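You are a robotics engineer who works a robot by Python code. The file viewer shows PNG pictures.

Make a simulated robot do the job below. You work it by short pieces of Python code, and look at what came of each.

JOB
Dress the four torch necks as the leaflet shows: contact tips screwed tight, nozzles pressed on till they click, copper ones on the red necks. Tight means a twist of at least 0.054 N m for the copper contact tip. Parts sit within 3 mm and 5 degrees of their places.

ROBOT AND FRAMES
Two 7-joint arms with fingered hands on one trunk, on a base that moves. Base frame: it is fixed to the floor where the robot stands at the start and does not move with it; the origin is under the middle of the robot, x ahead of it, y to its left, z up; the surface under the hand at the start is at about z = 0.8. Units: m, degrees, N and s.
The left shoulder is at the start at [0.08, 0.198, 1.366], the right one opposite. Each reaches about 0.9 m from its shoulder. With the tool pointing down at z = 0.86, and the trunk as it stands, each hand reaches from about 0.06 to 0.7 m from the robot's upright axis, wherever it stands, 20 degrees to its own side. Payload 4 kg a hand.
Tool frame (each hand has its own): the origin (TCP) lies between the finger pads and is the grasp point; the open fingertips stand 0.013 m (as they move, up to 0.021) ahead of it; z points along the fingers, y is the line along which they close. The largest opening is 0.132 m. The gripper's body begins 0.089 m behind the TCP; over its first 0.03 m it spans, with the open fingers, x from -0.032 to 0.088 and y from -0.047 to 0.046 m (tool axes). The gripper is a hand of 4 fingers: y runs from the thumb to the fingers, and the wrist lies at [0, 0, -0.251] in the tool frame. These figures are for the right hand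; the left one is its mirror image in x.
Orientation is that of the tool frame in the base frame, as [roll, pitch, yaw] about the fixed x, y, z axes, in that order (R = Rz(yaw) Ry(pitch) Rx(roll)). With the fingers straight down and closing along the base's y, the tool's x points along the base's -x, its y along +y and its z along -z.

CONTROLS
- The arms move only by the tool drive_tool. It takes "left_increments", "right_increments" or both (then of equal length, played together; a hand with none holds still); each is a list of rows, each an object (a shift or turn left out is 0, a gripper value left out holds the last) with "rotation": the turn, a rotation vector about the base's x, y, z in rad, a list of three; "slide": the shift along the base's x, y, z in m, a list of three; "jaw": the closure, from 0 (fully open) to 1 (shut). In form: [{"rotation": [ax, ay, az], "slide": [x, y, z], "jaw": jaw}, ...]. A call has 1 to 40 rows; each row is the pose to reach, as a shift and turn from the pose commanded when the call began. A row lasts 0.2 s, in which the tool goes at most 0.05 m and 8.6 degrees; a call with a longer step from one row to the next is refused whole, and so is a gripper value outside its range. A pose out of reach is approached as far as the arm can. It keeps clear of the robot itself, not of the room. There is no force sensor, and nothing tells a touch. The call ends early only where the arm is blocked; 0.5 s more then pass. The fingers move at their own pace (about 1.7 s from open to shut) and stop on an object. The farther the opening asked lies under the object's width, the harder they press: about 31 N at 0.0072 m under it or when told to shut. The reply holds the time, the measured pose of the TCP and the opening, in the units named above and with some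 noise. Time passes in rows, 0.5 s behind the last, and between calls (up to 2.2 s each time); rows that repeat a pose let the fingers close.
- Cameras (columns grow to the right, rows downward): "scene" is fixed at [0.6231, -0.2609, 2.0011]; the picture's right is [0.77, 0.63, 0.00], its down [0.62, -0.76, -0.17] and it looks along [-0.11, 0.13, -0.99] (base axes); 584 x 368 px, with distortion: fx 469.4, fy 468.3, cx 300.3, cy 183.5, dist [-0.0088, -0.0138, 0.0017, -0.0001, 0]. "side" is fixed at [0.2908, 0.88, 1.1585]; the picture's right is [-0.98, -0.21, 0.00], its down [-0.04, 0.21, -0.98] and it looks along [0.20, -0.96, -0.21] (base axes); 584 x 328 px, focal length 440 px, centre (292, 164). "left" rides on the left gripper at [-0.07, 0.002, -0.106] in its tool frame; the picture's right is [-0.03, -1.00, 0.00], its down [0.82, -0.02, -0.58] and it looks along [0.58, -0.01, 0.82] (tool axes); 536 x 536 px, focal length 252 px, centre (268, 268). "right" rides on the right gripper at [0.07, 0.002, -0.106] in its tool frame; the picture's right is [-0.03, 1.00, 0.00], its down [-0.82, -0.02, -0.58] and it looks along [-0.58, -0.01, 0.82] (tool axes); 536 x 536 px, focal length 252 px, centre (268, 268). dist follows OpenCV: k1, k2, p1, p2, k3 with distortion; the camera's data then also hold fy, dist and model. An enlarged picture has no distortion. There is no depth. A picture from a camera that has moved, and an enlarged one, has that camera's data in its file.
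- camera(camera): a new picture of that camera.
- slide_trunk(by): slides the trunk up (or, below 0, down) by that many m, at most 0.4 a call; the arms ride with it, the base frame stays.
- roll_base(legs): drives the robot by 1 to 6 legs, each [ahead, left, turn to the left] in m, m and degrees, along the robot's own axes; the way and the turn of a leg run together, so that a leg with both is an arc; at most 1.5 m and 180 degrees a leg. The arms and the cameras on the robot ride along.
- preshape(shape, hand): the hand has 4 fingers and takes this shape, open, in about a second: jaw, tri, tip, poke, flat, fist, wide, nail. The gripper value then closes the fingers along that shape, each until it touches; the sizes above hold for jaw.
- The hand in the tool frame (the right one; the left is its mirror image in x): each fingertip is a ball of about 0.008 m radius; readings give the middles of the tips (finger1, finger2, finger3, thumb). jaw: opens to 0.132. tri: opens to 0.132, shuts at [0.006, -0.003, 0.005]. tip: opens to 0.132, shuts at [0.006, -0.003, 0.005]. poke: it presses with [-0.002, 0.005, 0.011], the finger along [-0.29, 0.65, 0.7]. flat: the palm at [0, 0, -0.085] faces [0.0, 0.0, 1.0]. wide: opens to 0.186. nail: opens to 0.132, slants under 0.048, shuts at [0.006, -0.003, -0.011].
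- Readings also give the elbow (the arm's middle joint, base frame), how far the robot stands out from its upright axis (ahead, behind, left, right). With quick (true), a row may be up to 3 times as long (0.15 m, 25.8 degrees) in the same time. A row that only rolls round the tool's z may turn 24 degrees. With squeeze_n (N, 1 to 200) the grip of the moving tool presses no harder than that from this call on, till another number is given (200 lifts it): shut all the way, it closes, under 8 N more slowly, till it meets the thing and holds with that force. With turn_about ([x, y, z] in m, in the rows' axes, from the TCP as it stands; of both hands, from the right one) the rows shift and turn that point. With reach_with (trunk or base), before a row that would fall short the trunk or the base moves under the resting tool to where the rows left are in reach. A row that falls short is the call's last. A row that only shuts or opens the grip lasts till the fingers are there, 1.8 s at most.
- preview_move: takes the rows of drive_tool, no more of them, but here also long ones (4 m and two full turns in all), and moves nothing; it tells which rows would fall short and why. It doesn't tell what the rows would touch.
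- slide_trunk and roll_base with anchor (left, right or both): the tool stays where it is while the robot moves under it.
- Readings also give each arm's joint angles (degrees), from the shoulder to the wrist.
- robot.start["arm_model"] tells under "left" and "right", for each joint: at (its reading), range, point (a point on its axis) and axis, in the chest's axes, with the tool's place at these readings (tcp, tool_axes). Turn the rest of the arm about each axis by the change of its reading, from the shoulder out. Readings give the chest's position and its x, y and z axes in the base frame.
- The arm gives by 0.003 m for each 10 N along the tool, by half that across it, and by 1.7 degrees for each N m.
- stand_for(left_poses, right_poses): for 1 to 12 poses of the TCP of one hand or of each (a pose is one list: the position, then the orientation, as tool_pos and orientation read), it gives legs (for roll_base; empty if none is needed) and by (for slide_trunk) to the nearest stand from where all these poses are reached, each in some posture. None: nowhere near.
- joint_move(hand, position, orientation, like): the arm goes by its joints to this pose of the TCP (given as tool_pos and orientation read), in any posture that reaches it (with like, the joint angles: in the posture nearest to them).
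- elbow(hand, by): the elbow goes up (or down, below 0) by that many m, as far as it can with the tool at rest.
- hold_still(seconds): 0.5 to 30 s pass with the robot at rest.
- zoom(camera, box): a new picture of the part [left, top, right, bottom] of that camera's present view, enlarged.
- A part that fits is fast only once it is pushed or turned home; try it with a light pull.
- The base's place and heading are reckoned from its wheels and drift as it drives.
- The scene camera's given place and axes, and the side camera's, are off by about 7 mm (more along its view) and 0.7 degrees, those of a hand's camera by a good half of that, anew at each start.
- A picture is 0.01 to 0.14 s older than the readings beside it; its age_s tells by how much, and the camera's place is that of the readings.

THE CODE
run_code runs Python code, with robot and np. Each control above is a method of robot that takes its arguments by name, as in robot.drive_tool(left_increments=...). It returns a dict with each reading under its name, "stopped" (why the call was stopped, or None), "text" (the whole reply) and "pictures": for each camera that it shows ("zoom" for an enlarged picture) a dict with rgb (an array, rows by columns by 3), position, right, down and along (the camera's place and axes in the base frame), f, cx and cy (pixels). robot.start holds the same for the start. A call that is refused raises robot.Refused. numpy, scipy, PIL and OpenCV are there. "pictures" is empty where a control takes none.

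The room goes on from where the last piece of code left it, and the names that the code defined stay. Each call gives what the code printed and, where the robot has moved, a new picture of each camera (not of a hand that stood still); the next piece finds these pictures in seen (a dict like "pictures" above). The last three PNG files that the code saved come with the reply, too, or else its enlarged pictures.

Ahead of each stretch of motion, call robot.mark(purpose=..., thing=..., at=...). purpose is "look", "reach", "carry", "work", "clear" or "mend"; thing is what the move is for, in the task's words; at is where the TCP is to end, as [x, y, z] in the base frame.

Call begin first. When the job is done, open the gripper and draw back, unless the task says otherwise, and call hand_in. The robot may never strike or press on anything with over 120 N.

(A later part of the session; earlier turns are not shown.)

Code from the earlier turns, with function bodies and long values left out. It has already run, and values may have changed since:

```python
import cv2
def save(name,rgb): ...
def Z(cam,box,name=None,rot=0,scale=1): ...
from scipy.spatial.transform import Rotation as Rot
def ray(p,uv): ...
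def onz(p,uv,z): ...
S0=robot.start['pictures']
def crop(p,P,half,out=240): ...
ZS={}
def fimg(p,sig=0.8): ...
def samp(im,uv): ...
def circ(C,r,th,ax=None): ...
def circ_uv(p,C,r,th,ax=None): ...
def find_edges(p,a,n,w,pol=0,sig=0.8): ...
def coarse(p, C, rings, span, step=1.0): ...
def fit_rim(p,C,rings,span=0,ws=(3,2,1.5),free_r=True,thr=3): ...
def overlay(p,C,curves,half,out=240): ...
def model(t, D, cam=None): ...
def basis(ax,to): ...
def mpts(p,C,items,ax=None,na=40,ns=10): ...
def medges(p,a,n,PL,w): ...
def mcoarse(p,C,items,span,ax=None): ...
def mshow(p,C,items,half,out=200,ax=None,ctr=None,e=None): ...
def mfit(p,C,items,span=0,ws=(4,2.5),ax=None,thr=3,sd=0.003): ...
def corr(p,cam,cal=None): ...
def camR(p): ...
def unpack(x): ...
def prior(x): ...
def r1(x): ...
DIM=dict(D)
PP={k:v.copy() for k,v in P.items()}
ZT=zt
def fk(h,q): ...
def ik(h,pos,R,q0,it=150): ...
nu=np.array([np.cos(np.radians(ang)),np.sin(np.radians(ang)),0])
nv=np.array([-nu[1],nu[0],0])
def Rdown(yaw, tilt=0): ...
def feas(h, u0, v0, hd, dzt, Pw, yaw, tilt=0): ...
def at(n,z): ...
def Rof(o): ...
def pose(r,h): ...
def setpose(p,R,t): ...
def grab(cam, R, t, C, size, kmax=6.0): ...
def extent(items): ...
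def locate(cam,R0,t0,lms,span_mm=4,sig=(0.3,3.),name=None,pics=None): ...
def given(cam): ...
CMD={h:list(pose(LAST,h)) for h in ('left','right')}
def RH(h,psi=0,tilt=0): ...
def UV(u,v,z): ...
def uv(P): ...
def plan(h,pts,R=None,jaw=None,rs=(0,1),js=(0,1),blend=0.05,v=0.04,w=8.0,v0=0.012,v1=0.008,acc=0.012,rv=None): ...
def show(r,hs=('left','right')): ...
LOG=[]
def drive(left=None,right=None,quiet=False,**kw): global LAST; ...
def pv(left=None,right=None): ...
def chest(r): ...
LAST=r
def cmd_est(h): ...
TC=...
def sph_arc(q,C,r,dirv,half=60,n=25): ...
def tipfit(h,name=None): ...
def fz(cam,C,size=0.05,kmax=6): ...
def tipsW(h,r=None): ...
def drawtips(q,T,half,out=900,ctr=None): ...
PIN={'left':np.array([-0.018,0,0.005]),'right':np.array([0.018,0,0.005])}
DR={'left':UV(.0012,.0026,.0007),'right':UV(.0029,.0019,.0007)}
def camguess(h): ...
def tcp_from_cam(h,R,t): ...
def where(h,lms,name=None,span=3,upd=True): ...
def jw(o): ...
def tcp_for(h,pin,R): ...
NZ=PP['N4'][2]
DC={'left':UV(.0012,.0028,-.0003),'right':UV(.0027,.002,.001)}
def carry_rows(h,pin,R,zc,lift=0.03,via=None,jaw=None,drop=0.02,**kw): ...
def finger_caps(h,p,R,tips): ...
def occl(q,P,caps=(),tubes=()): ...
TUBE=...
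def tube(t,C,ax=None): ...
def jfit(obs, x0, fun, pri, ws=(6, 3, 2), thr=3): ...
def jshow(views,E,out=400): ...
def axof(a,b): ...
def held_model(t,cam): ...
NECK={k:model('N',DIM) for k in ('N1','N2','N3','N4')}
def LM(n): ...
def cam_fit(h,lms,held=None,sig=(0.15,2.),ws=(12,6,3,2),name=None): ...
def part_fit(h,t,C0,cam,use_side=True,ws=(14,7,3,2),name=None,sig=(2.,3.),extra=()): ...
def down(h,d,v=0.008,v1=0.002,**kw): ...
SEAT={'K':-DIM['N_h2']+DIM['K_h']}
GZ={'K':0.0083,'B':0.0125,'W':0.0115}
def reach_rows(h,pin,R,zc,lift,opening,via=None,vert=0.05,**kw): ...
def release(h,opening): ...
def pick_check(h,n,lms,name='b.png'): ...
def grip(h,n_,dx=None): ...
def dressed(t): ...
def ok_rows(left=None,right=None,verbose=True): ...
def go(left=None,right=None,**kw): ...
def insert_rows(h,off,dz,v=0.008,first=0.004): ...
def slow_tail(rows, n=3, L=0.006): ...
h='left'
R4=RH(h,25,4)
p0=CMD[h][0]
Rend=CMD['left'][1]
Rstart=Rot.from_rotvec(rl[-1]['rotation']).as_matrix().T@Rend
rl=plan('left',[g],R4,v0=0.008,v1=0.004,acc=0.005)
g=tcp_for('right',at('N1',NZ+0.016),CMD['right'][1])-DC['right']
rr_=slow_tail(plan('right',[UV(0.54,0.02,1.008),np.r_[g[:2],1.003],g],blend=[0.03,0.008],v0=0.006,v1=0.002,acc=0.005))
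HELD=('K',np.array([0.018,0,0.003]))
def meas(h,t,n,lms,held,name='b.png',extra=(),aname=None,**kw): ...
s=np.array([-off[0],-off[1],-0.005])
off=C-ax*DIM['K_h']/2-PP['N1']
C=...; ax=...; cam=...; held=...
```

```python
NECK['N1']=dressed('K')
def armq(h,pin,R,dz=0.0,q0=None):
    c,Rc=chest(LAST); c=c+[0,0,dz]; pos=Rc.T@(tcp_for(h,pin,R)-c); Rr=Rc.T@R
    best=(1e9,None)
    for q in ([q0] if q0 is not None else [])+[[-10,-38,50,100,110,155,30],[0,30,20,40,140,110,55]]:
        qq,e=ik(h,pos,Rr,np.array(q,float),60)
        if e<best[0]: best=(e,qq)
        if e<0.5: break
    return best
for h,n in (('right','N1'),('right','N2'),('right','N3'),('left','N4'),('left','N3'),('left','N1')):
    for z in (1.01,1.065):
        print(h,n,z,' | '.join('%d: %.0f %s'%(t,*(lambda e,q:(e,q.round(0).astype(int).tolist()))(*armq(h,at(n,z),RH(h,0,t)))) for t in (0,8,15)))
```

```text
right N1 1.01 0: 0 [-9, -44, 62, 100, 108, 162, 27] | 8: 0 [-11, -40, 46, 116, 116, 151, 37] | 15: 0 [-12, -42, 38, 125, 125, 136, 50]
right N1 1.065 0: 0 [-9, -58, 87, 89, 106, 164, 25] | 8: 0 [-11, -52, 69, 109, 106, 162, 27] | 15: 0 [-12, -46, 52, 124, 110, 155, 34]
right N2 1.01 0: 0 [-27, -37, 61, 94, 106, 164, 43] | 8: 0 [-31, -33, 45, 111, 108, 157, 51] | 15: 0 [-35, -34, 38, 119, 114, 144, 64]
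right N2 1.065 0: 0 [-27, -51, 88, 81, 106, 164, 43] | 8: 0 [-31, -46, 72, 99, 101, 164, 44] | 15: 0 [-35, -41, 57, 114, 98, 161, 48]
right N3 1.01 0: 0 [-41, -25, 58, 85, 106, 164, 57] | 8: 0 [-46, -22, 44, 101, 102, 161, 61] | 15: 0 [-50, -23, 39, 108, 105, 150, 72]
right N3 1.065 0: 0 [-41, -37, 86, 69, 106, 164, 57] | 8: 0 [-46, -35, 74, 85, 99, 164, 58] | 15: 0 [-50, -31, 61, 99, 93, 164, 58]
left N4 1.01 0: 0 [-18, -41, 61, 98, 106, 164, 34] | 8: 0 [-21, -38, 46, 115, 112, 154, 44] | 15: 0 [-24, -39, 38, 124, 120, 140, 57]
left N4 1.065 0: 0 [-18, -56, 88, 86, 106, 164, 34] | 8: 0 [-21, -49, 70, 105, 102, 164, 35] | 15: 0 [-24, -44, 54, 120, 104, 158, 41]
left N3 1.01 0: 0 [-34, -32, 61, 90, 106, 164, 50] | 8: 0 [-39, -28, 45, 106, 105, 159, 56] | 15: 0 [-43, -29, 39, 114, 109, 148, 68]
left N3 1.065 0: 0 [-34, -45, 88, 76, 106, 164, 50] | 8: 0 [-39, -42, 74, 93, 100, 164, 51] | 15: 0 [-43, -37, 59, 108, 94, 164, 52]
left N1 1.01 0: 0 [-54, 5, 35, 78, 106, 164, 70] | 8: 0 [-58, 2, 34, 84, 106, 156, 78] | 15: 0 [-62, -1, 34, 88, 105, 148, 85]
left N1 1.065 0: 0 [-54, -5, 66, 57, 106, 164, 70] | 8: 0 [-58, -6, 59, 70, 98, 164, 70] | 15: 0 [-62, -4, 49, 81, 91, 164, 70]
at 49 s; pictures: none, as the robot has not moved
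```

```python
h='right'
robot.mark(purpose='clear',thing='black ring',at=(CMD[h][0]+[0,0,0.06]).tolist())
release(h,0.036)
RB=RH(h,0,17); g=tcp_for(h,at('B2',1.004),RB)-DC[h]; p0=CMD[h][0]
rr_=plan(h,[np.r_[p0[:2],1.005],UV(0.62,0.0,1.01),g],RB,None,rs=(0.2,0.9),blend=[0.015,0.08],v0=0.008,v1=0.004,acc=0.005)
robot.mark(purpose='reach',thing='brass sleeve',at=(g-[0,0,0.19]).tolist())
r=go(right=rr_)
print(r['left_elbow'],r['right_elbow'])
robot.mark(purpose='reach',thing='black ring',at=(CMD['left'][0]-[0,0,0.19]).tolist())
def trunk(by):
    global LAST
    r=robot.slide_trunk(by=by); LAST=r; LOG.append(r)
    for hh in ('left','right'): CMD[hh][0]=CMD[hh][0]+[0,0,by]; c=cmd_est(hh); print(hh,'cmd shift',uv(c-CMD[hh][0])*1e3); CMD[hh][0]=c
    show(r); return r
r=trunk(-0.168)
caml,dl=pick_check('left','K4',['W4'],name='a.png')
camr,dr=pick_check('right','B2',[],name='b.png')
```

```text
t 54.6 stopped: None
right uvz [ 0.702  -0.2163  1.0131] err mm [-0.1987  0.056   0.5558] rot err [0.17 0.14 0.13] w 0.0361 
  q [29.8, 5.8, 29.7, 82.5, 142.2, 129.2, 16.8] 
  tips [[0.0182, 0.0256, 0.0046], [-0.0178, 0.0267, 0.0045], [-0.0179, -0.0252, 0.0046], [0.0175, -0.0256, 0.0042]]
trunk [-0.836, 0.004]
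[0.6659, 0.1248, 1.2893] [0.3111, -0.2247, 1.1457]
left cmd shift [-0.1187 -0.2125  0.7607]
right cmd shift [-0.0873 -0.5741  0.0686]
t 57.2 stopped: None
left uvz [0.8782 0.4014 0.8392] err mm [ 0.3802 -1.8981  0.9959] rot err [-0.3   0.3  -0.32] w 0.0391 
  q [0.4, 54.3, 10.4, 26.4, 145.1, 105.9, 80.6] 
  tips [[-0.0182, 0.0282, 0.0053], [0.0173, 0.0286, 0.0044], [0.0179, -0.0283, 0.0048], [-0.0184, -0.0275, 0.0051]]
right uvz [ 0.7014 -0.2175  0.8459] err mm [-0.6439 -0.6054  1.2872] rot err [0.08 0.18 0.1 ] w 0.0361 
  q [29.7, 6.1, 29.2, 82.6, 142.2, 129.0, 16.9] 
  tips [[0.0182, 0.0256, 0.0046], [-0.0178, 0.0267, 0.0045], [-0.0179, -0.0252, 0.0046], [0.0175, -0.0256, 0.0042]]
trunk [-0.668, 0.172]
left map-reading [ 2.77  4.85 -0.84] map-cmd [3.15 2.96 0.16] rot [-0.04  0.02 -0.01] res [(0.37, 41), (0.71, 70)]
pinch - part foot (mm) [ 1.5756 -0.0134 30.7886]
right map-reading [ 4.45  2.32 -0.55] map-cmd [3.81 1.71 0.73] rot [-0.06  0.01  0.01] res [(0.6, 128)]
pinch - part foot (mm) [ 1.4982  0.1127 33.9284]
at 57 s; pictures: scene, right, left, side, a.png, b.png
```

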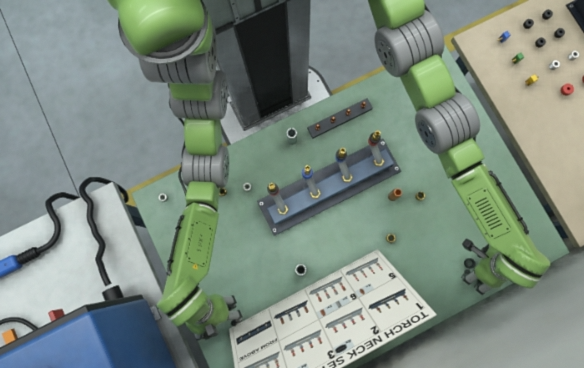

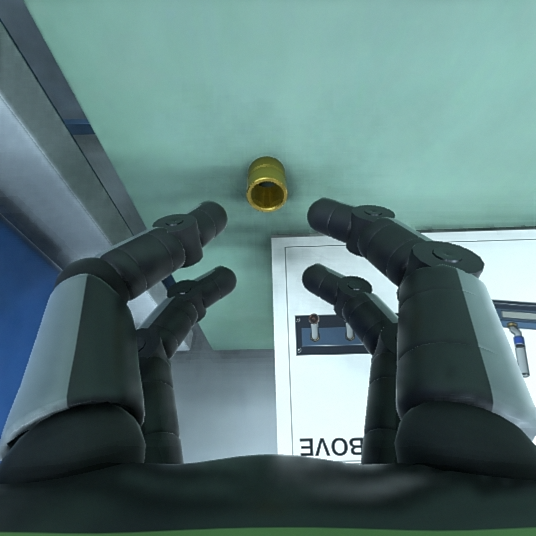

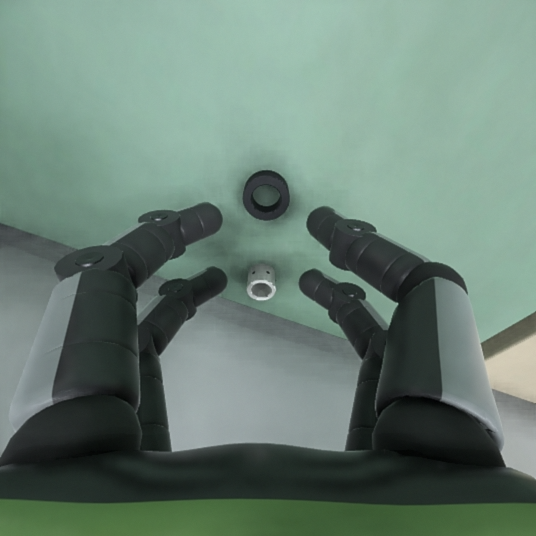

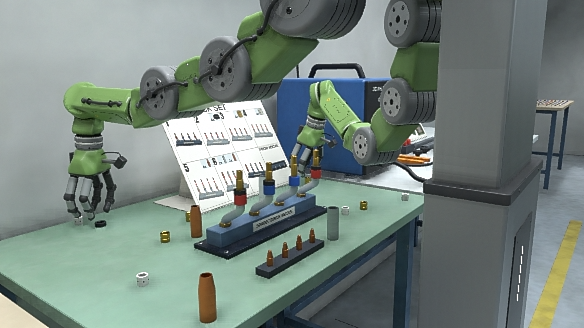

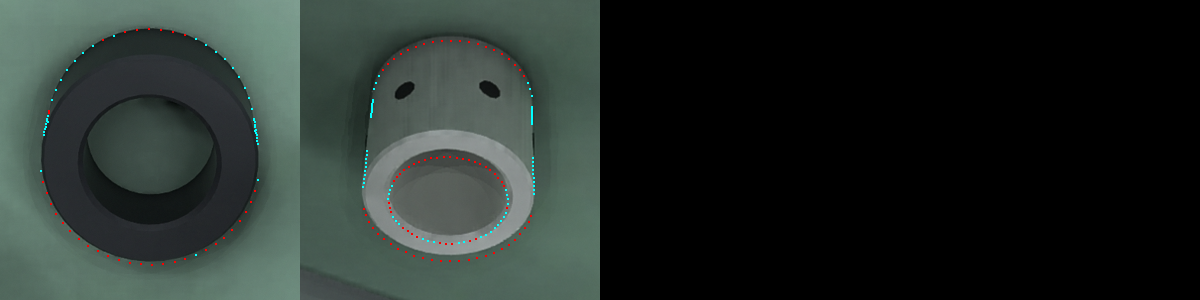

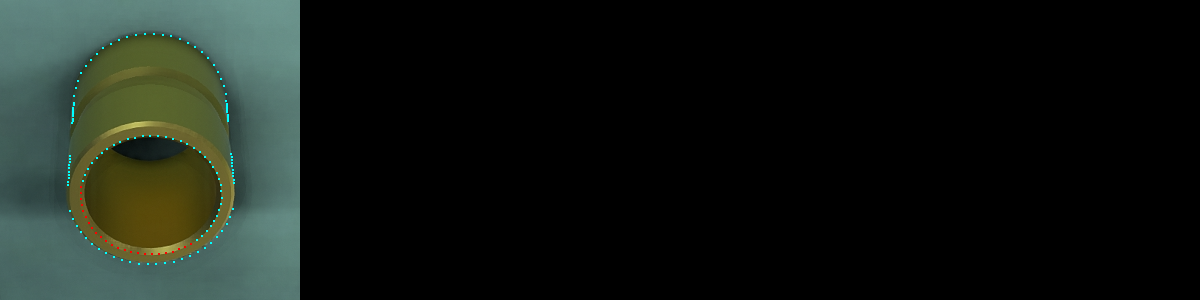

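```python
def pick_check(h,n,lms,name='b.png'):
    cam=cam_fit(h,[n]+lms,name=name,ws=(22,12,6,3,2)); d=uv(cam[0]+cam[1]@PIN[h]-np.r_[PP[n][:2],ZT])*1e3; print('pinch - part foot (mm)',d); return cam,d
jfit.__defaults__=((6,3,2),1.8)
caml,dl=pick_check('left','K4',['W4'],name='a.png')
def final_rows(h,d,gz,v=0.008):
    s=UV(-d[0],-d[1],gz*1e3-d[2])/1e3; p0=CMD[h][0]
    return plan(h,[p0+[s[0],s[1],s[2]*0.4],p0+s],v=v,v0=0.004,v1=0.002,acc=0.002,blend=0.004)
GZ['B']=0.013
r=go(left=final_rows('left',dl,0.0082),right=final_rows('right',dr,GZ['B']))
caml,dl=pick_check('left','K4',['W4'],name=None)
camr,dr=pick_check('right','B2',[],name=None)
Z('left',[185,150,345,310],'b.png',scale=1.2); Z('right',[190,150,350,310],'c.png',scale=1.2)
```

```text
left map-reading [2.39 4.68 0.65] map-cmd [2.77 2.78 1.65] rot [-0.06  0.03 -0.03] res [(0.25, 74), (0.9, 152)]
pinch - part foot (mm) [ 1.2072 -0.1955 32.2693]
t 58.4 stopped: None
left uvz [0.8764 0.4017 0.8149] err mm [-0.235  -1.721   0.7652] rot err [-0.4   0.2  -0.33] w 0.0395 
  q [0.4, 56.8, 5.2, 25.0, 147.9, 100.2, 83.4] 
  tips [[-0.0187, 0.0276, 0.0053], [0.0173, 0.0286, 0.0044], [0.0179, -0.0283, 0.0048], [-0.0184, -0.0275, 0.0051]]
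right uvz [ 0.7009 -0.2168  0.8239] err mm [0.2966 0.2414 0.2156] rot err [ 0.09 -0.04  0.13] w 0.0361 
  q [29.8, 5.9, 26.5, 82.4, 145.2, 124.1, 19.4] 
  tips [[0.0182, 0.0256, 0.0046], [-0.0178, 0.0267, 0.0045], [-0.0179, -0.0252, 0.0046], [0.0175, -0.0256, 0.0042]]
trunk [-0.668, 0.172]
left map-reading [ 3.    3.57 -2.99] map-cmd [ 2.77  1.84 -2.22] rot [ 0.01  0.02 -0.04] res [(0.52, 37), (1.03, 52)]
pinch - part foot (mm) [ 0.0019 -0.9421  4.3217]
right map-reading [3.9  1.74 0.18] map-cmd [4.19 1.98 0.4 ] rot [-0.    0.01  0.01] res [(0.68, 140)]
pinch - part foot (mm) [ 0.4071  0.2783 12.628 ]
at 58 s; pictures: scene, right, left, side, a.png, b.png, c.png
```

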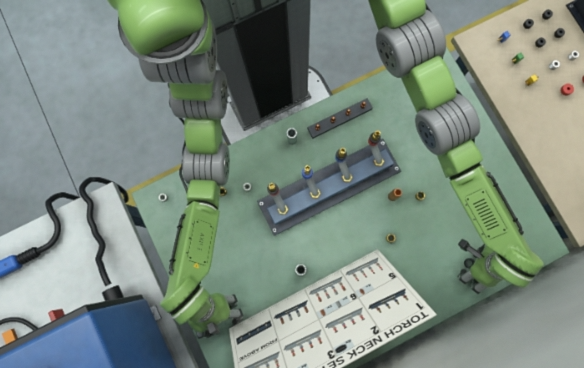

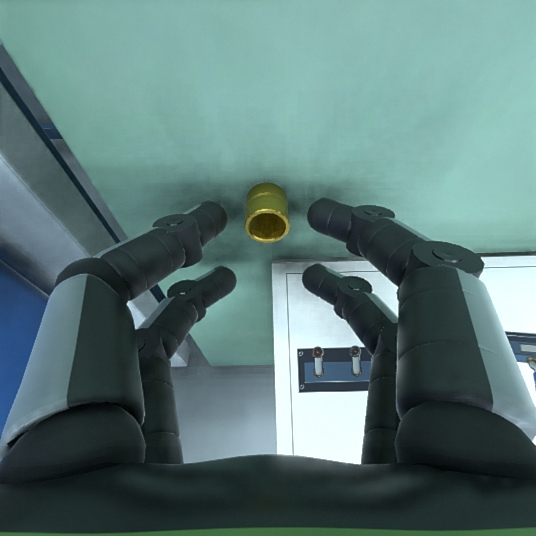

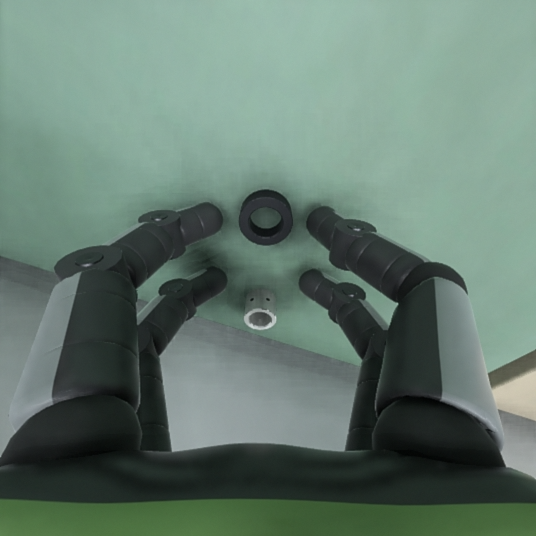

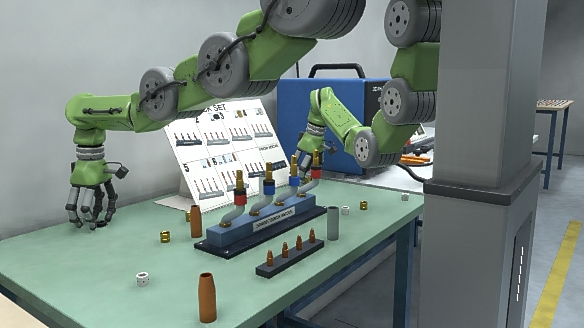

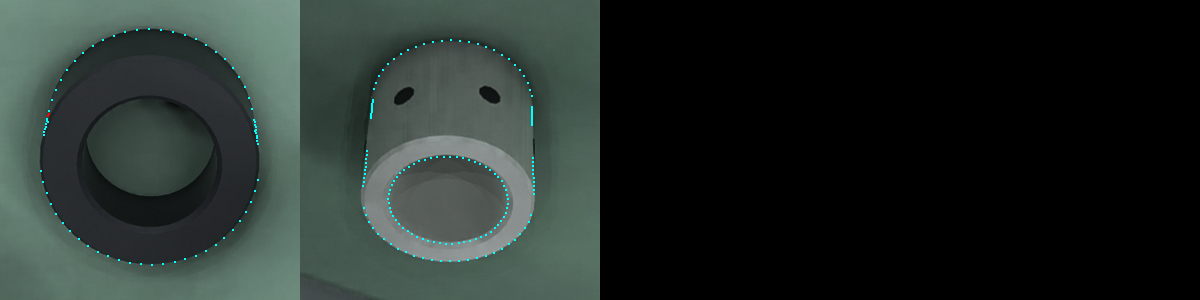

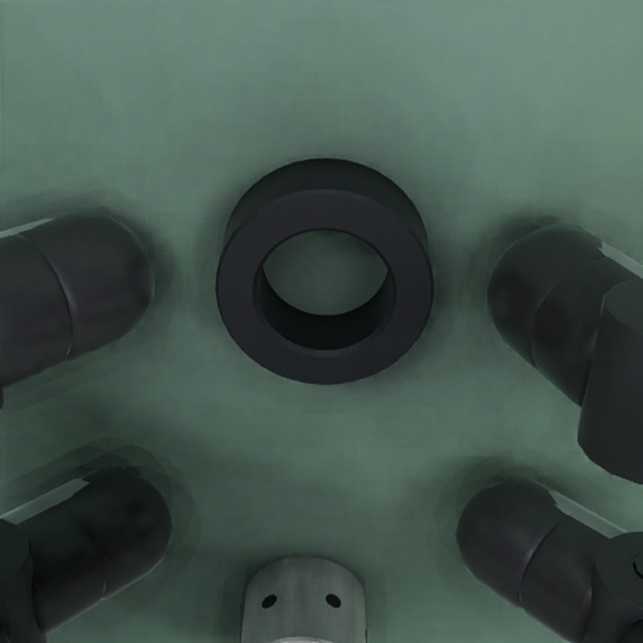

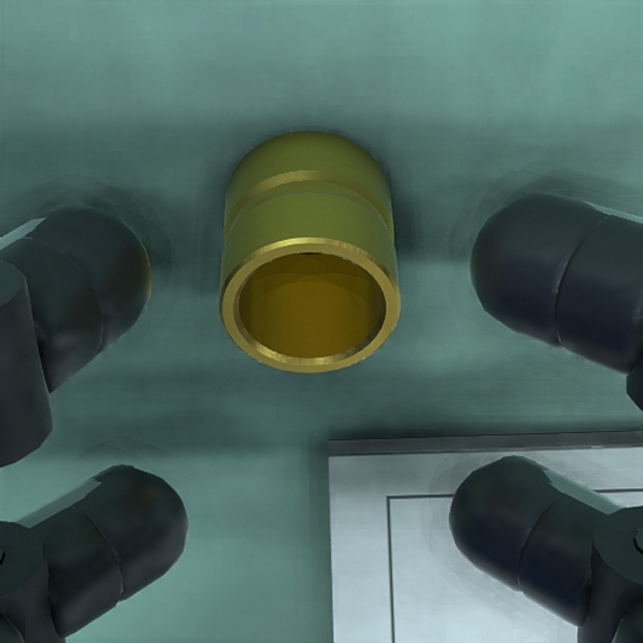

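```python
DR['left']=UV(.0015,.003,.0005); DR['right']=UV(.003,.002,.0007)
r=drive(left=[{'jaw':1.0}],right=[{'jaw':1.0}],squeeze_n=10)
robot.mark(purpose='carry',thing='black ring',at=tcp_for('left',at('N2',NZ-0.040),RH('left',0,4)).tolist())
r=trunk(0.165)
h='left'; R=RH(h,0,4); DC['left']=UV(.0018,.0025,.0015); g=tcp_for(h,at('N2',NZ+0.013),R)-DC[h]
rl=slow_tail(plan(h,[UV(0.70,0.33,1.01),np.r_[g[:2],1.01],g],R,rs=(0.05,0.8),blend=[0.1,0.015],v0=0.006,v1=0.002,acc=0.005))
r=go(left=rl)
held=np.array([-0.018,0,0.003])
C,ax,held,cam=meas('left','K','N2',['N1','N3','W2','G2'],held,aname='a.png')
```

```text
t 59.9 stopped: None
left uvz [0.8773 0.4032 0.8158] err mm [ 0.6191 -0.2275  1.6652] rot err [-0.3   0.3  -0.22] w 0.0173 
  q [0.4, 56.9, 5.1, 24.8, 147.8, 100.2, 83.5] 
  tips [[-0.0182, 0.0205, 0.0051], [0.0173, 0.01, 0.005], [0.0178, -0.0089, 0.0045], [-0.0176, -0.0197, 0.0047]]
right uvz [ 0.7015 -0.2164  0.8241] err mm [0.8907 0.6247 0.4156] rot err [0.13 0.05 0.03] w 0.0102 
  q [29.7, 6.0, 26.5, 82.4, 145.2, 124.2, 19.5] 
  tips [[0.0172, 0.0165, 0.0059], [-0.0192, 0.0065, 0.0063], [-0.0176, -0.0069, 0.0062], [0.0174, -0.0168, 0.0048]]
trunk [-0.668, 0.172]
left cmd shift [-0.5151 -0.8698 -0.6587]
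right cmd shift [0.1593 0.7038 0.1774]
t 62.4 stopped: None
left uvz [0.8775 0.4018 0.9772] err mm [ 1.3558 -0.7967 -1.2761] rot err [-0.1   0.4   0.19] w 0.0155 
  q [0.3, 56.1, 6.4, 24.2, 147.8, 100.1, 84.0] 
  tips [[-0.0181, 0.0184, 0.0041], [0.0175, 0.0049, 0.0038], [0.0182, -0.0064, 0.0045], [-0.0178, -0.0168, 0.0052]]
right uvz [ 0.7014 -0.2176  0.9882] err mm [ 0.646  -1.3291 -0.6618] rot err [0.13 0.05 0.03] w 0.0094 
  q [29.8, 5.6, 27.4, 81.9, 145.2, 124.2, 19.4] 
  tips [[0.0181, 0.0151, 0.0051], [-0.0178, 0.0055, 0.0038], [-0.0182, -0.006, 0.0038], [0.0174, -0.0159, 0.005]]
trunk [-0.833, 0.007]
t 67.5 stopped: None
left uvz [0.5037 0.1258 0.9873] err mm [ 0.3776  0.1226 -0.5217] rot err [ 0.04  0.09 -0.1 ] w 0.0155 
  q [-48.5, -21.2, 54.1, 81.6, 118.3, 145.9, 78.6] 
  tips [[-0.0181, 0.0184, 0.0041], [0.0175, 0.0049, 0.0038], [0.0182, -0.0064, 0.0045], [-0.0183, -0.017, 0.0039]]
trunk [-0.833, 0.007]
left map-reading [1.47 1.49 0.64] map-cmd [1.84 1.61 0.12] rot [-0.07 -0.07 -0.01] res [(0.67, 112), (0.58, 153), (0.73, 166), (0.51, 148), (0.5, 88)]
part: shift [ 0.33 -0.46  0.79] tilt u,v [-1.65  0.04] in tool [-17.62   0.46   2.23] res [(0.63, 71), (0.43, 31)]
  top-neck [ 0.23 -1.31 14.42] bottom-neck [ 0.5  -1.32  4.89] top-seat z 53.33
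at 68 s; pictures: scene, right, left, side, a.png, b.png
```

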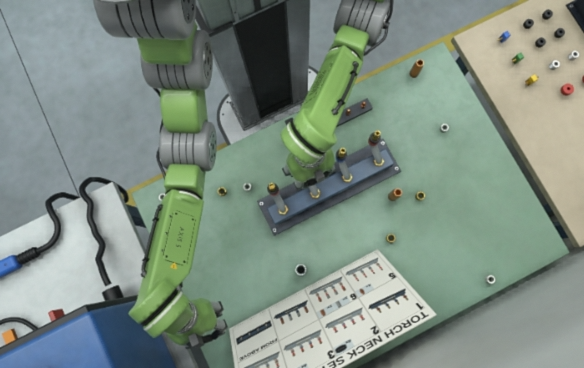

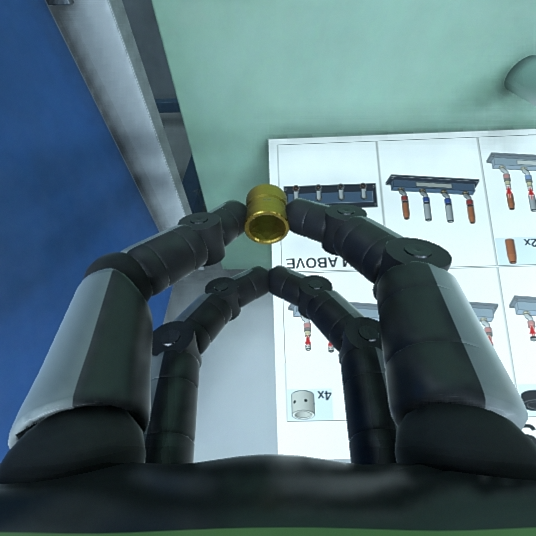

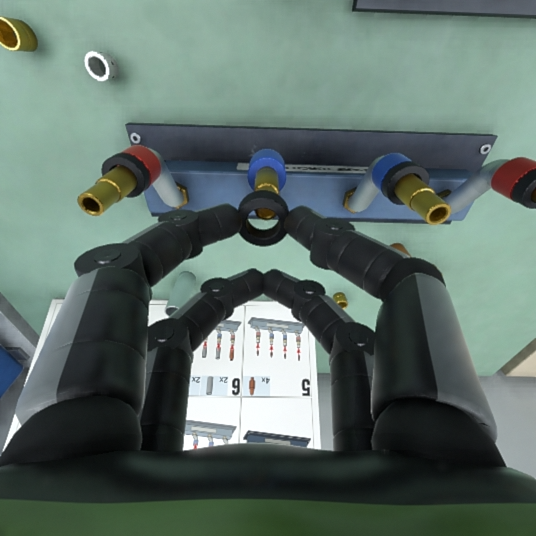

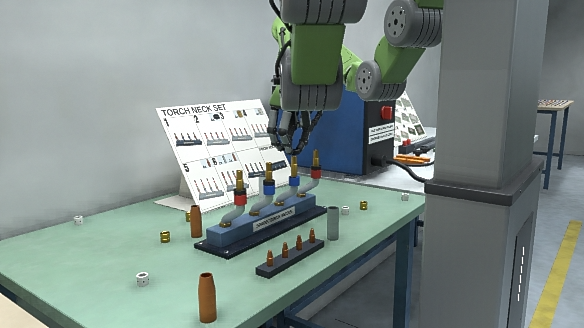

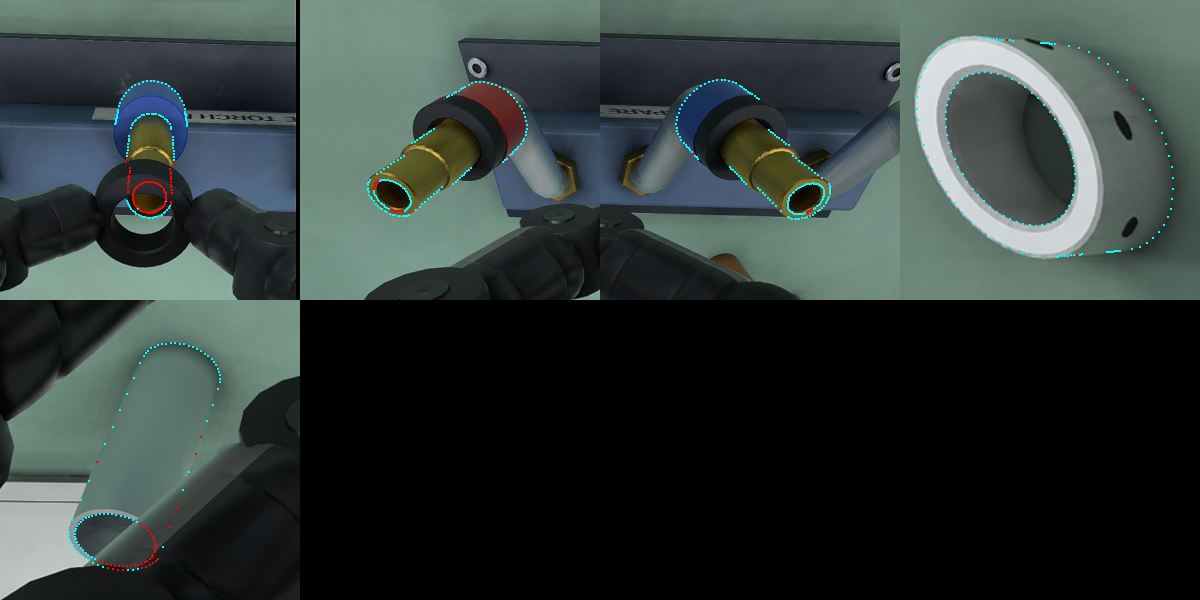

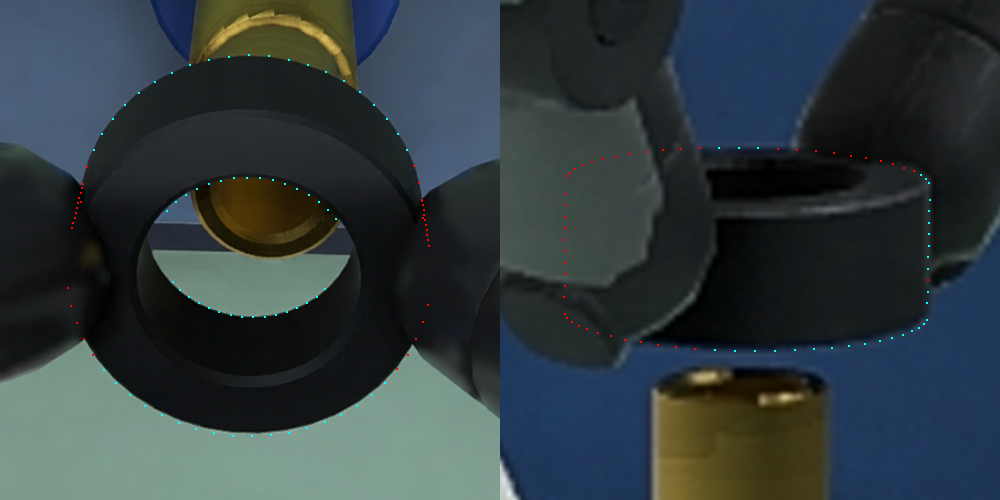

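```python
off=C-ax*DIM['K_h']/2-PP['N2']-UV(0.0002,0,0)
r=go(left=insert_rows('left',off,NZ+SEAT['K']-C[2]-0.0008,first=0.002))
C,ax,held,cam=meas('left','K','N2',['N1','N3','W2'],held,extra=[(PP['N2'],None,.0072,-1,.05)])
for k in ('B3','B4','C1'): print(k,uv(PP[k]))
```

```text
t 70.0 stopped: None
left uvz [0.5021 0.1265 0.9337] err mm [-1.0884 -0.5114  0.0127] rot err [ 0.04  0.09 -0.1 ] w 0.0155 
  q [-48.5, -18.3, 42.9, 82.8, 128.4, 132.4, 89.0] 
  tips [[-0.0185, 0.0192, 0.0041], [0.0175, 0.0049, 0.0038], [0.0182, -0.0064, 0.0045], [-0.0183, -0.017, 0.0039]]
trunk [-0.833, 0.007]
left map-reading [2.18 2.17 0.78] map-cmd [1.09 1.66 0.79] rot [ 0.03 -0.06 -0.05] res [(0.77, 147), (0.3, 87), (0.49, 140), (0.82, 149)]
part: shift [-0.13 -0.03  0.67] tilt u,v [-2.7  -0.01] in tool [-17.7    0.49   1.55] res [(0.63, 43), (0.35, 29)]
  top-neck [ -0.83   0.01 -38.34] bottom-neck [ -0.38   0.01 -47.86] top-seat z 0.57
B3 [0.6563 0.3696 0.821 ]
B4 [0.7173 0.2495 0.821 ]
C1 [0.625  0.3086 0.8715]
at 70 s; pictures: scene, left, side, b.png
```

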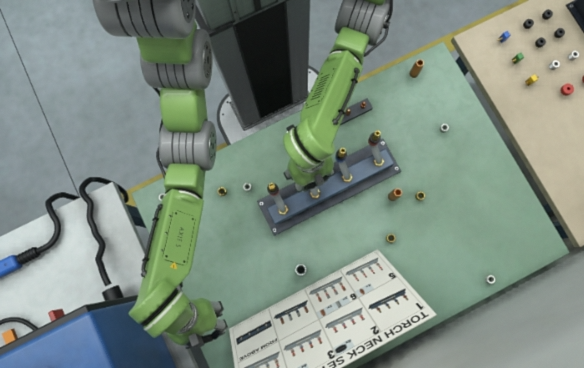

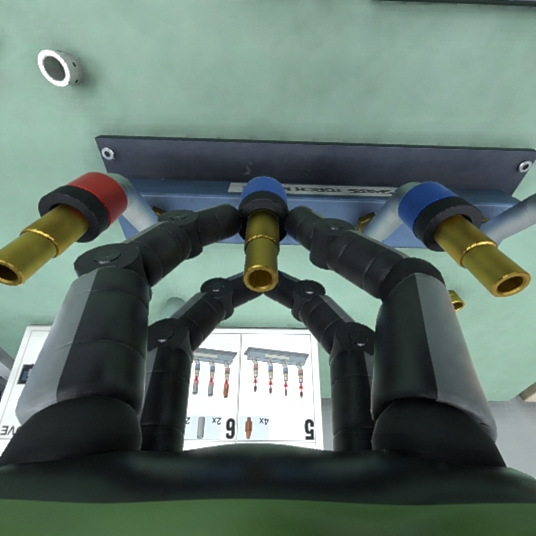

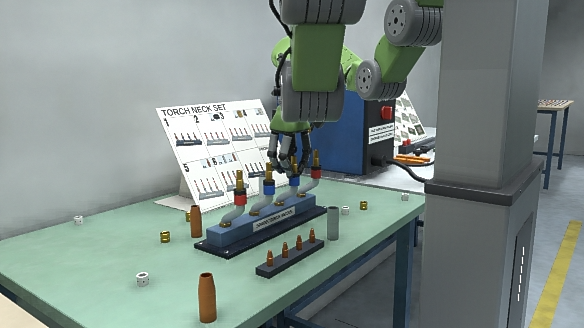

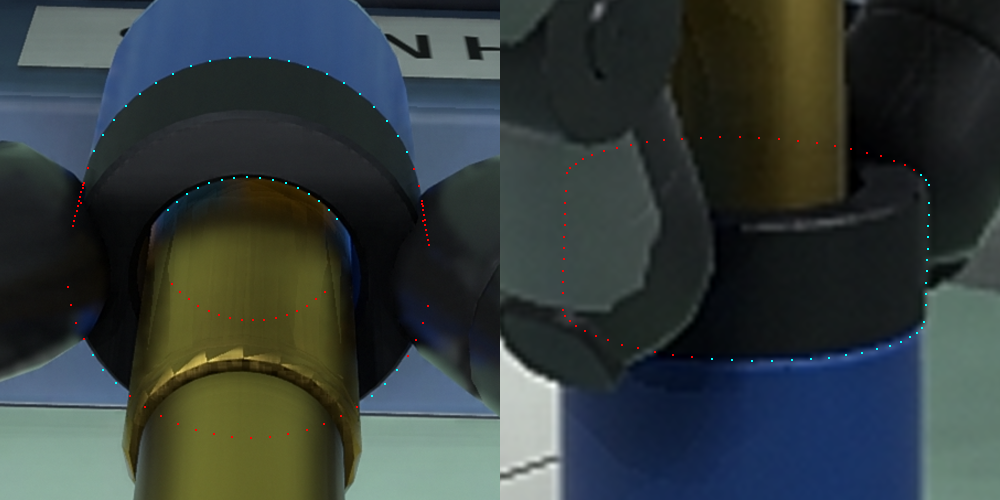

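```python
NECK['N2']=dressed('K')
q=corr(ZS['scene','B4'],'scene'); save('a.png',cv2.resize(np.asarray(q['rgb']),None,fx=2,fy=2,interpolation=cv2.INTER_CUBIC)); QB4=q
# finger joints from the hand picture at 0.0385 opening
pq=setpose(S0['left'],TC['left'][1],TC['left'][0])
for nm,px,xp in (('DIP near',(158,217),-.028),('PIP near',(85,263),-.029),('DIP far',(180,287),.008),('DIP thumb',(353,228),-.028),('PIP thumb',(432,290),-.018)):
    d=ray(pq,px)[0]; print(nm,pq['position']+d*(xp-pq['position'][0])/d[0])
Z('left',[0,150,536,536],'b.png',scale=1.5)
```

```text
DIP near [-0.028   0.0409 -0.0164]
PIP near [-0.029   0.0483 -0.0504]
DIP far [ 0.008   0.039  -0.0149]
DIP thumb [-0.028  -0.0336 -0.0214]
PIP thumb [-0.018  -0.055  -0.0448]
at 70 s; pictures: a.png, b.png
```

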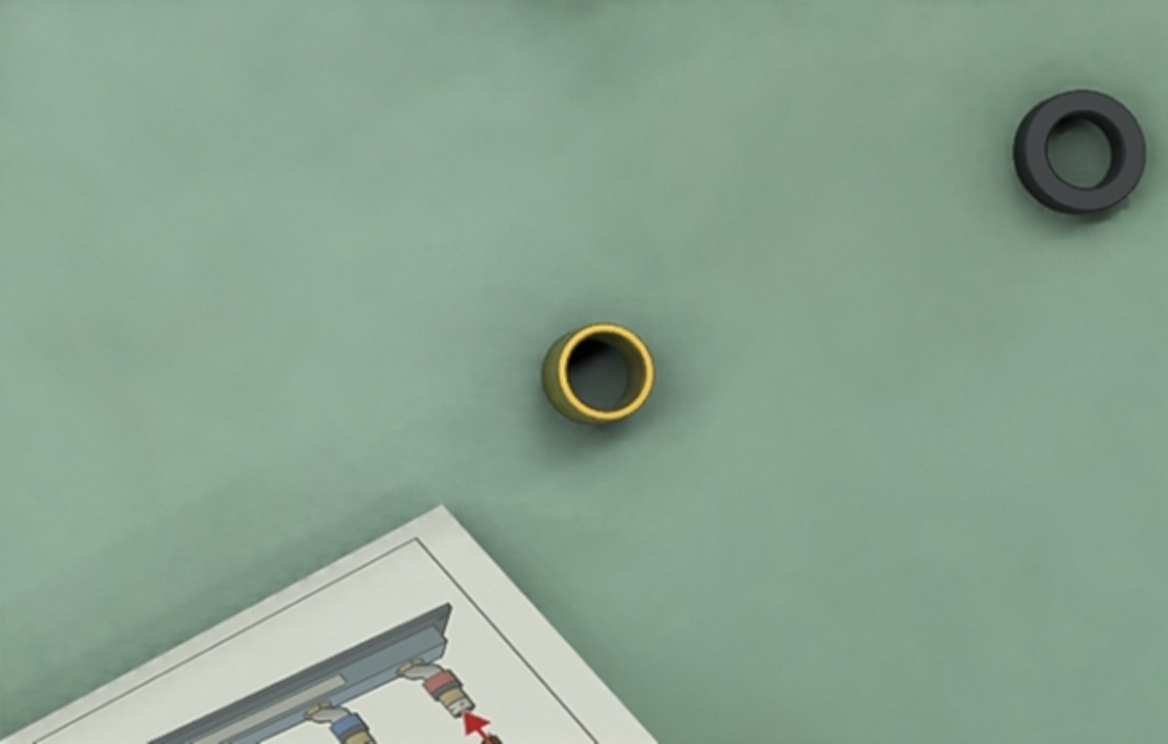

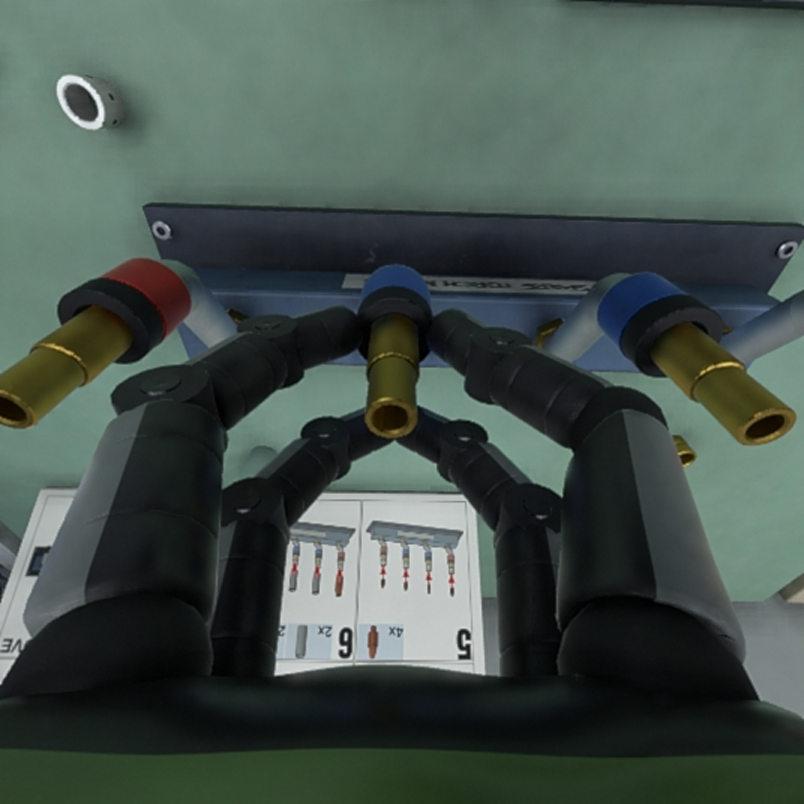

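```python
LBL=onz(QB4,(443/2,505/2),ZT+0.003)[0]; print(uv(LBL))
def hand_spheres(h,o):
    S=[]; sx=-1 if h=='left' else 1
    for x in (0.018,-0.018):
        for s in (1,-1):
            T=np.array([x,s*(o/2+0.008),0.005]); Dp=np.array([x,s*(o/2+0.008+0.016*(1-o/0.132)),-0.014]); Pp=np.array([x,s*(0.044+0.2*o),-0.045]); B=np.array([x,s*0.031,-0.088])
            for A,Bq,r0,r1 in ((T,Dp,.0085,.011),(Dp,Pp,.011,.013),(Pp,B,.013,.013)):
                for f in np.linspace(0,1,5): S.append(np.r_[A+(Bq-A)*f,r0+(r1-r0)*f])
    for x in (-0.018,0,0.018):
        for y in (-0.033,-0.011,0.011,0.033): S.append([x,y,-0.103,0.016])
    for z in (-0.13,-0.15,-0.17): S.append([0,0,z,0.042])
    for z in (-0.21,-0.25): S.append([0,0,z,0.055])
    S.append([sx*0.074,0,-0.112,0.019]); S.append([sx*0.05,0,-0.115,0.01]); S.append([-sx*0.04,0,-0.14,0.02])
    return np.array(S)
ONB=set(k for k in PP if k[0] in 'BWGCT')-{'B2'}   # parts still on the bench
NTOP={k:(0.0,0.013) for k in NECK}
def sd_cyl(X,c,r,z0,z1):
    dr=np.hypot(X[:,0]-c[0],X[:,1]-c[1])-r; dz=np.maximum(z0-X[:,2],X[:,2]-z1)
    return np.where((dr>0)|(dz>0),np.hypot(np.maximum(dr,0),np.maximum(dz,0)),np.maximum(dr,dz))
def sd_box(X,lo,hi):
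    d=np.maximum(np.array(lo)-X,X-np.array(hi)); return np.linalg.norm(np.maximum(d,0),axis=1)+np.minimum(d.max(1),0)
def obstacles(Xw,skip=()):
    X=np.c_[Xw@nu,Xw@nv,Xw[:,2]]; o={}
    a=uv(LBL); e=np.array([0.878,a[1],1.071])-a; L=np.linalg.norm(e); e/=L; nrm=np.array([e[2],0,-e[0]])
    Y=np.c_[(X-a)@e,X[:,1],(X-a)@nrm]; o['leaflet']=sd_box(Y,[0,-0.222,0],[L,a[1]+.001,0.1]); o['wall']=0.99-X[:,0]
    o['welder']=sd_box(X,[0.5,-0.9,0.8],[0.99,-0.35,1.22])
    o['bar']=np.minimum(sd_box(X,[0.50,-0.005,0.8],[0.555,0.35,0.855]),sd_box(X,[0.475,-0.02,0.8],[0.58,0.365,0.813]))
    o['rack']=sd_box(X,[0.36,0.192,0.8],[0.394,0.375,0.815])
    for k in NECK:
        c=uv(PP[k]); o[k]=np.minimum.reduce([sd_cyl(X,c,0.013,0.895,NZ+SEAT['K']),sd_cyl(X,c,NTOP[k][1],0.9,NZ+NTOP[k][0]),sd_box(X,[c[0],c[1]-.01,.84],[c[0]+.05,c[1]+.01,.89])])
    for k in ONB: o[k]=sd_cyl(X,uv(PP[k]),{'B':.010,'W':.0097,'G':.0126,'C':.0126,'T':.0065}[k[0]],ZT,PP[k][2])
    return {k:v for k,v in o.items() if k not in skip}
for k in NECK: NTOP[k]=(0.0,0.0075)
def clear(h,poses,o,skip=(),heldS=None,top=3):
    best={}
    for i,(p,R) in enumerate(poses):
        for oo in np.atleast_1d(o):
            S=hand_spheres(h,oo)
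            if heldS is not None: S=np.vstack([S,heldS])
            for k,d in obstacles(p+S[:,:3]@R.T,skip).items():
                m=(d-S[:,3]).min()
                if k not in best or m<best[k][0]: best[k]=(m,i)
    return [(k,round(v[0]*1e3),v[1]) for k,v in sorted(best.items(),key=lambda kv:kv[1][0])[:top]]
def row_poses(h,rows,sub=3):
    out=[]; prev=(np.zeros(3),np.zeros(3))
    for x in rows:
        cur=(np.array(x.get('slide',[0,0,0.])),np.array(x.get('rotation',[0,0,0.])))
        for f in np.arange(1,sub+1)/sub: out.append((CMD[h][0]+DC[h]+prev[0]+(cur[0]-prev[0])*f,Rot.from_rotvec(prev[1]+(cur[1]-prev[1])*f).as_matrix()@CMD[h][1]))
        prev=cur
    return out
h='left'
for n in ('B4','B3'):
  for psi in (-60,-30,0,30,60,80):
    print(n,psi,[(t,clear(h,[(tcp_for(h,at(n,ZT+0.013),RH(h,psi,t)),RH(h,psi,t))],[0.034,0.0],skip=[n],top=1)[0][:2]) for t in (0,8,15,25)])
```

```text
[0.727  0.2083 0.8044]
B4 -60 [(0, ('leaflet', -2)), (8, ('leaflet', 0)), (15, ('leaflet', 2)), (25, ('leaflet', 6))]
B4 -30 [(0, ('leaflet', -8)), (8, ('leaflet', -8)), (15, ('leaflet', -6)), (25, ('leaflet', -1))]
B4 0 [(0, ('leaflet', -13)), (8, ('leaflet', -10)), (15, ('leaflet', -8)), (25, ('leaflet', -3))]
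B4 30 [(0, ('leaflet', -1)), (8, ('leaflet', -3)), (15, ('leaflet', -5)), (25, ('leaflet', -2))]
B4 60 [(0, ('leaflet', 2)), (8, ('leaflet', -4)), (15, ('leaflet', -7)), (25, ('leaflet', -8))]
B4 80 [(0, ('leaflet', 18)), (8, ('leaflet', 11)), (15, ('leaflet', 5)), (25, ('leaflet', -4))]
B3 -60 [(0, ('C1', -19)), (8, ('C1', -15)), (15, ('C1', -9)), (25, ('C1', -1))]
B3 -30 [(0, ('C1', -8)), (8, ('C1', -5)), (15, ('C1', -2)), (25, ('C1', -5))]
B3 0 [(0, ('C1', 7)), (8, ('C1', 1)), (15, ('C1', -5)), (25, ('C1', -11))]
B3 30 [(0, ('C1', 32)), (8, ('C1', 24)), (15, ('C1', 16)), (25, ('C1', 4))]
B3 60 [(0, ('C1', 41)), (8, ('C1', 32)), (15, ('C1', 23)), (25, ('C1', 13))]
B3 80 [(0, ('bar', 35)), (8, ('C1', 33)), (15, ('C1', 25)), (25, ('C1', 14))]
at 70 s; pictures: none, as the robot has not moved
```

```python
h='left'
robot.mark(purpose='clear',thing='black ring',at=(CMD[h][0]+[0,0,0.06]).tolist())
R=RH(h,85,0); DC['left']=UV(.0018,.0025,.0007)
rl=slow_tail(reach_rows(h,at('B4',ZT+GZ['B']),R,1.01,0.055,0.036,vert=0.06,rs=(0.15,0.7)),n=1)
print(len(rl),clear(h,row_poses(h,rl),0.036,skip=['B4','N2']))
DC['right']=UV(.002,.0022,.0012)
g=tcp_for('right',at('N2',NZ+0.018),CMD['right'][1])-DC['right']
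rr_=slow_tail(plan('right',[UV(0.63,0.04,1.015),np.r_[g[:2],1.015],g],blend=[0.08,0.012],v0=0.006,v1=0.002,acc=0.005))
rr_=[{'slide':[0,0,0]}]*max(0,len(rl)-len(rr_))+rr_
HS={'right':np.array([[0.018,0,0.012,0.012]])}
print(len(rr_),clear('right',row_poses('right',rr_),0.016,heldS=HS['right']))
assert ok_rows(left=rl,right=rr_)
release(h,0.036)
robot.mark(purpose='carry',thing='brass sleeve',at=(g-[0,0,0.044]).tolist())
r=go(left=rl,right=rr_)
heldr=np.array([0.018,0,0.005])+CMD['right'][1].T@[0,0,0.007]
C,ax,heldr,cam=meas('right','B','N2',['N1','N3','G2'],heldr,aname='a.png')
caml,dl=pick_check('left','B4',['G2'],name='c.png')
```

```text
23 [('N3', 19, 0), ('N1', 22, 0), ('leaflet', 23, 59)]
23 [('N2', -1, 68), ('N3', 53, 68), ('N1', 53, 68)]
t 77.1 stopped: None
left uvz [0.7166 0.2648 0.819 ] err mm [-0.4607 -0.135   0.288 ] rot err [-0.14 -0.04  0.1 ] w 0.0356 
  q [-15.3, 25.9, 1.5, 56.2, 149.1, 100.2, 159.3] 
  tips [[-0.0184, 0.0261, 0.0043], [0.0174, 0.0264, 0.0053], [0.0183, -0.026, 0.0051], [-0.0176, -0.0263, 0.0058]]
right uvz [0.5025 0.1251 0.9968] err mm [ 1.2032 -0.8532 -0.1225] rot err [ 0.04  0.09 -0.  ] w 0.0095 
  q [-36.2, -31.8, 28.4, 124.0, 118.9, 135.5, 71.3] 
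  tips [[0.0181, 0.0151, 0.0051], [-0.0178, 0.0055, 0.0038], [-0.0182, -0.006, 0.0038], [0.0174, -0.0159, 0.005]]
trunk [-0.833, 0.007]
right map-reading [1.59 3.15 1.28] map-cmd [2.79 2.29 1.16] rot [-0.04  0.05  0.02] res [(0.72, 74), (0.45, 159), (0.47, 158), (0.47, 50)]
part: shift [ 0.71 -0.3  -0.21] tilt u,v [ 0.84 -0.05] in tool [15.33 -0.3  -1.29] res [(0.39, 86), (0.49, 82)]
  top-neck [ 1.5  -0.21 24.77] bottom-neck [ 1.21 -0.19  5.16] top-seat z 44.07
left map-reading [ 2.91  3.8  -0.3 ] map-cmd [ 2.45  3.67 -0.01] rot [-0.07  0.01  0.01] res [(0.77, 129), None]
pinch - part foot (mm) [ 0.6846  1.1596 12.3005]
at 77 s; pictures: scene, right, left, side, a.png, b.png, c.png
```

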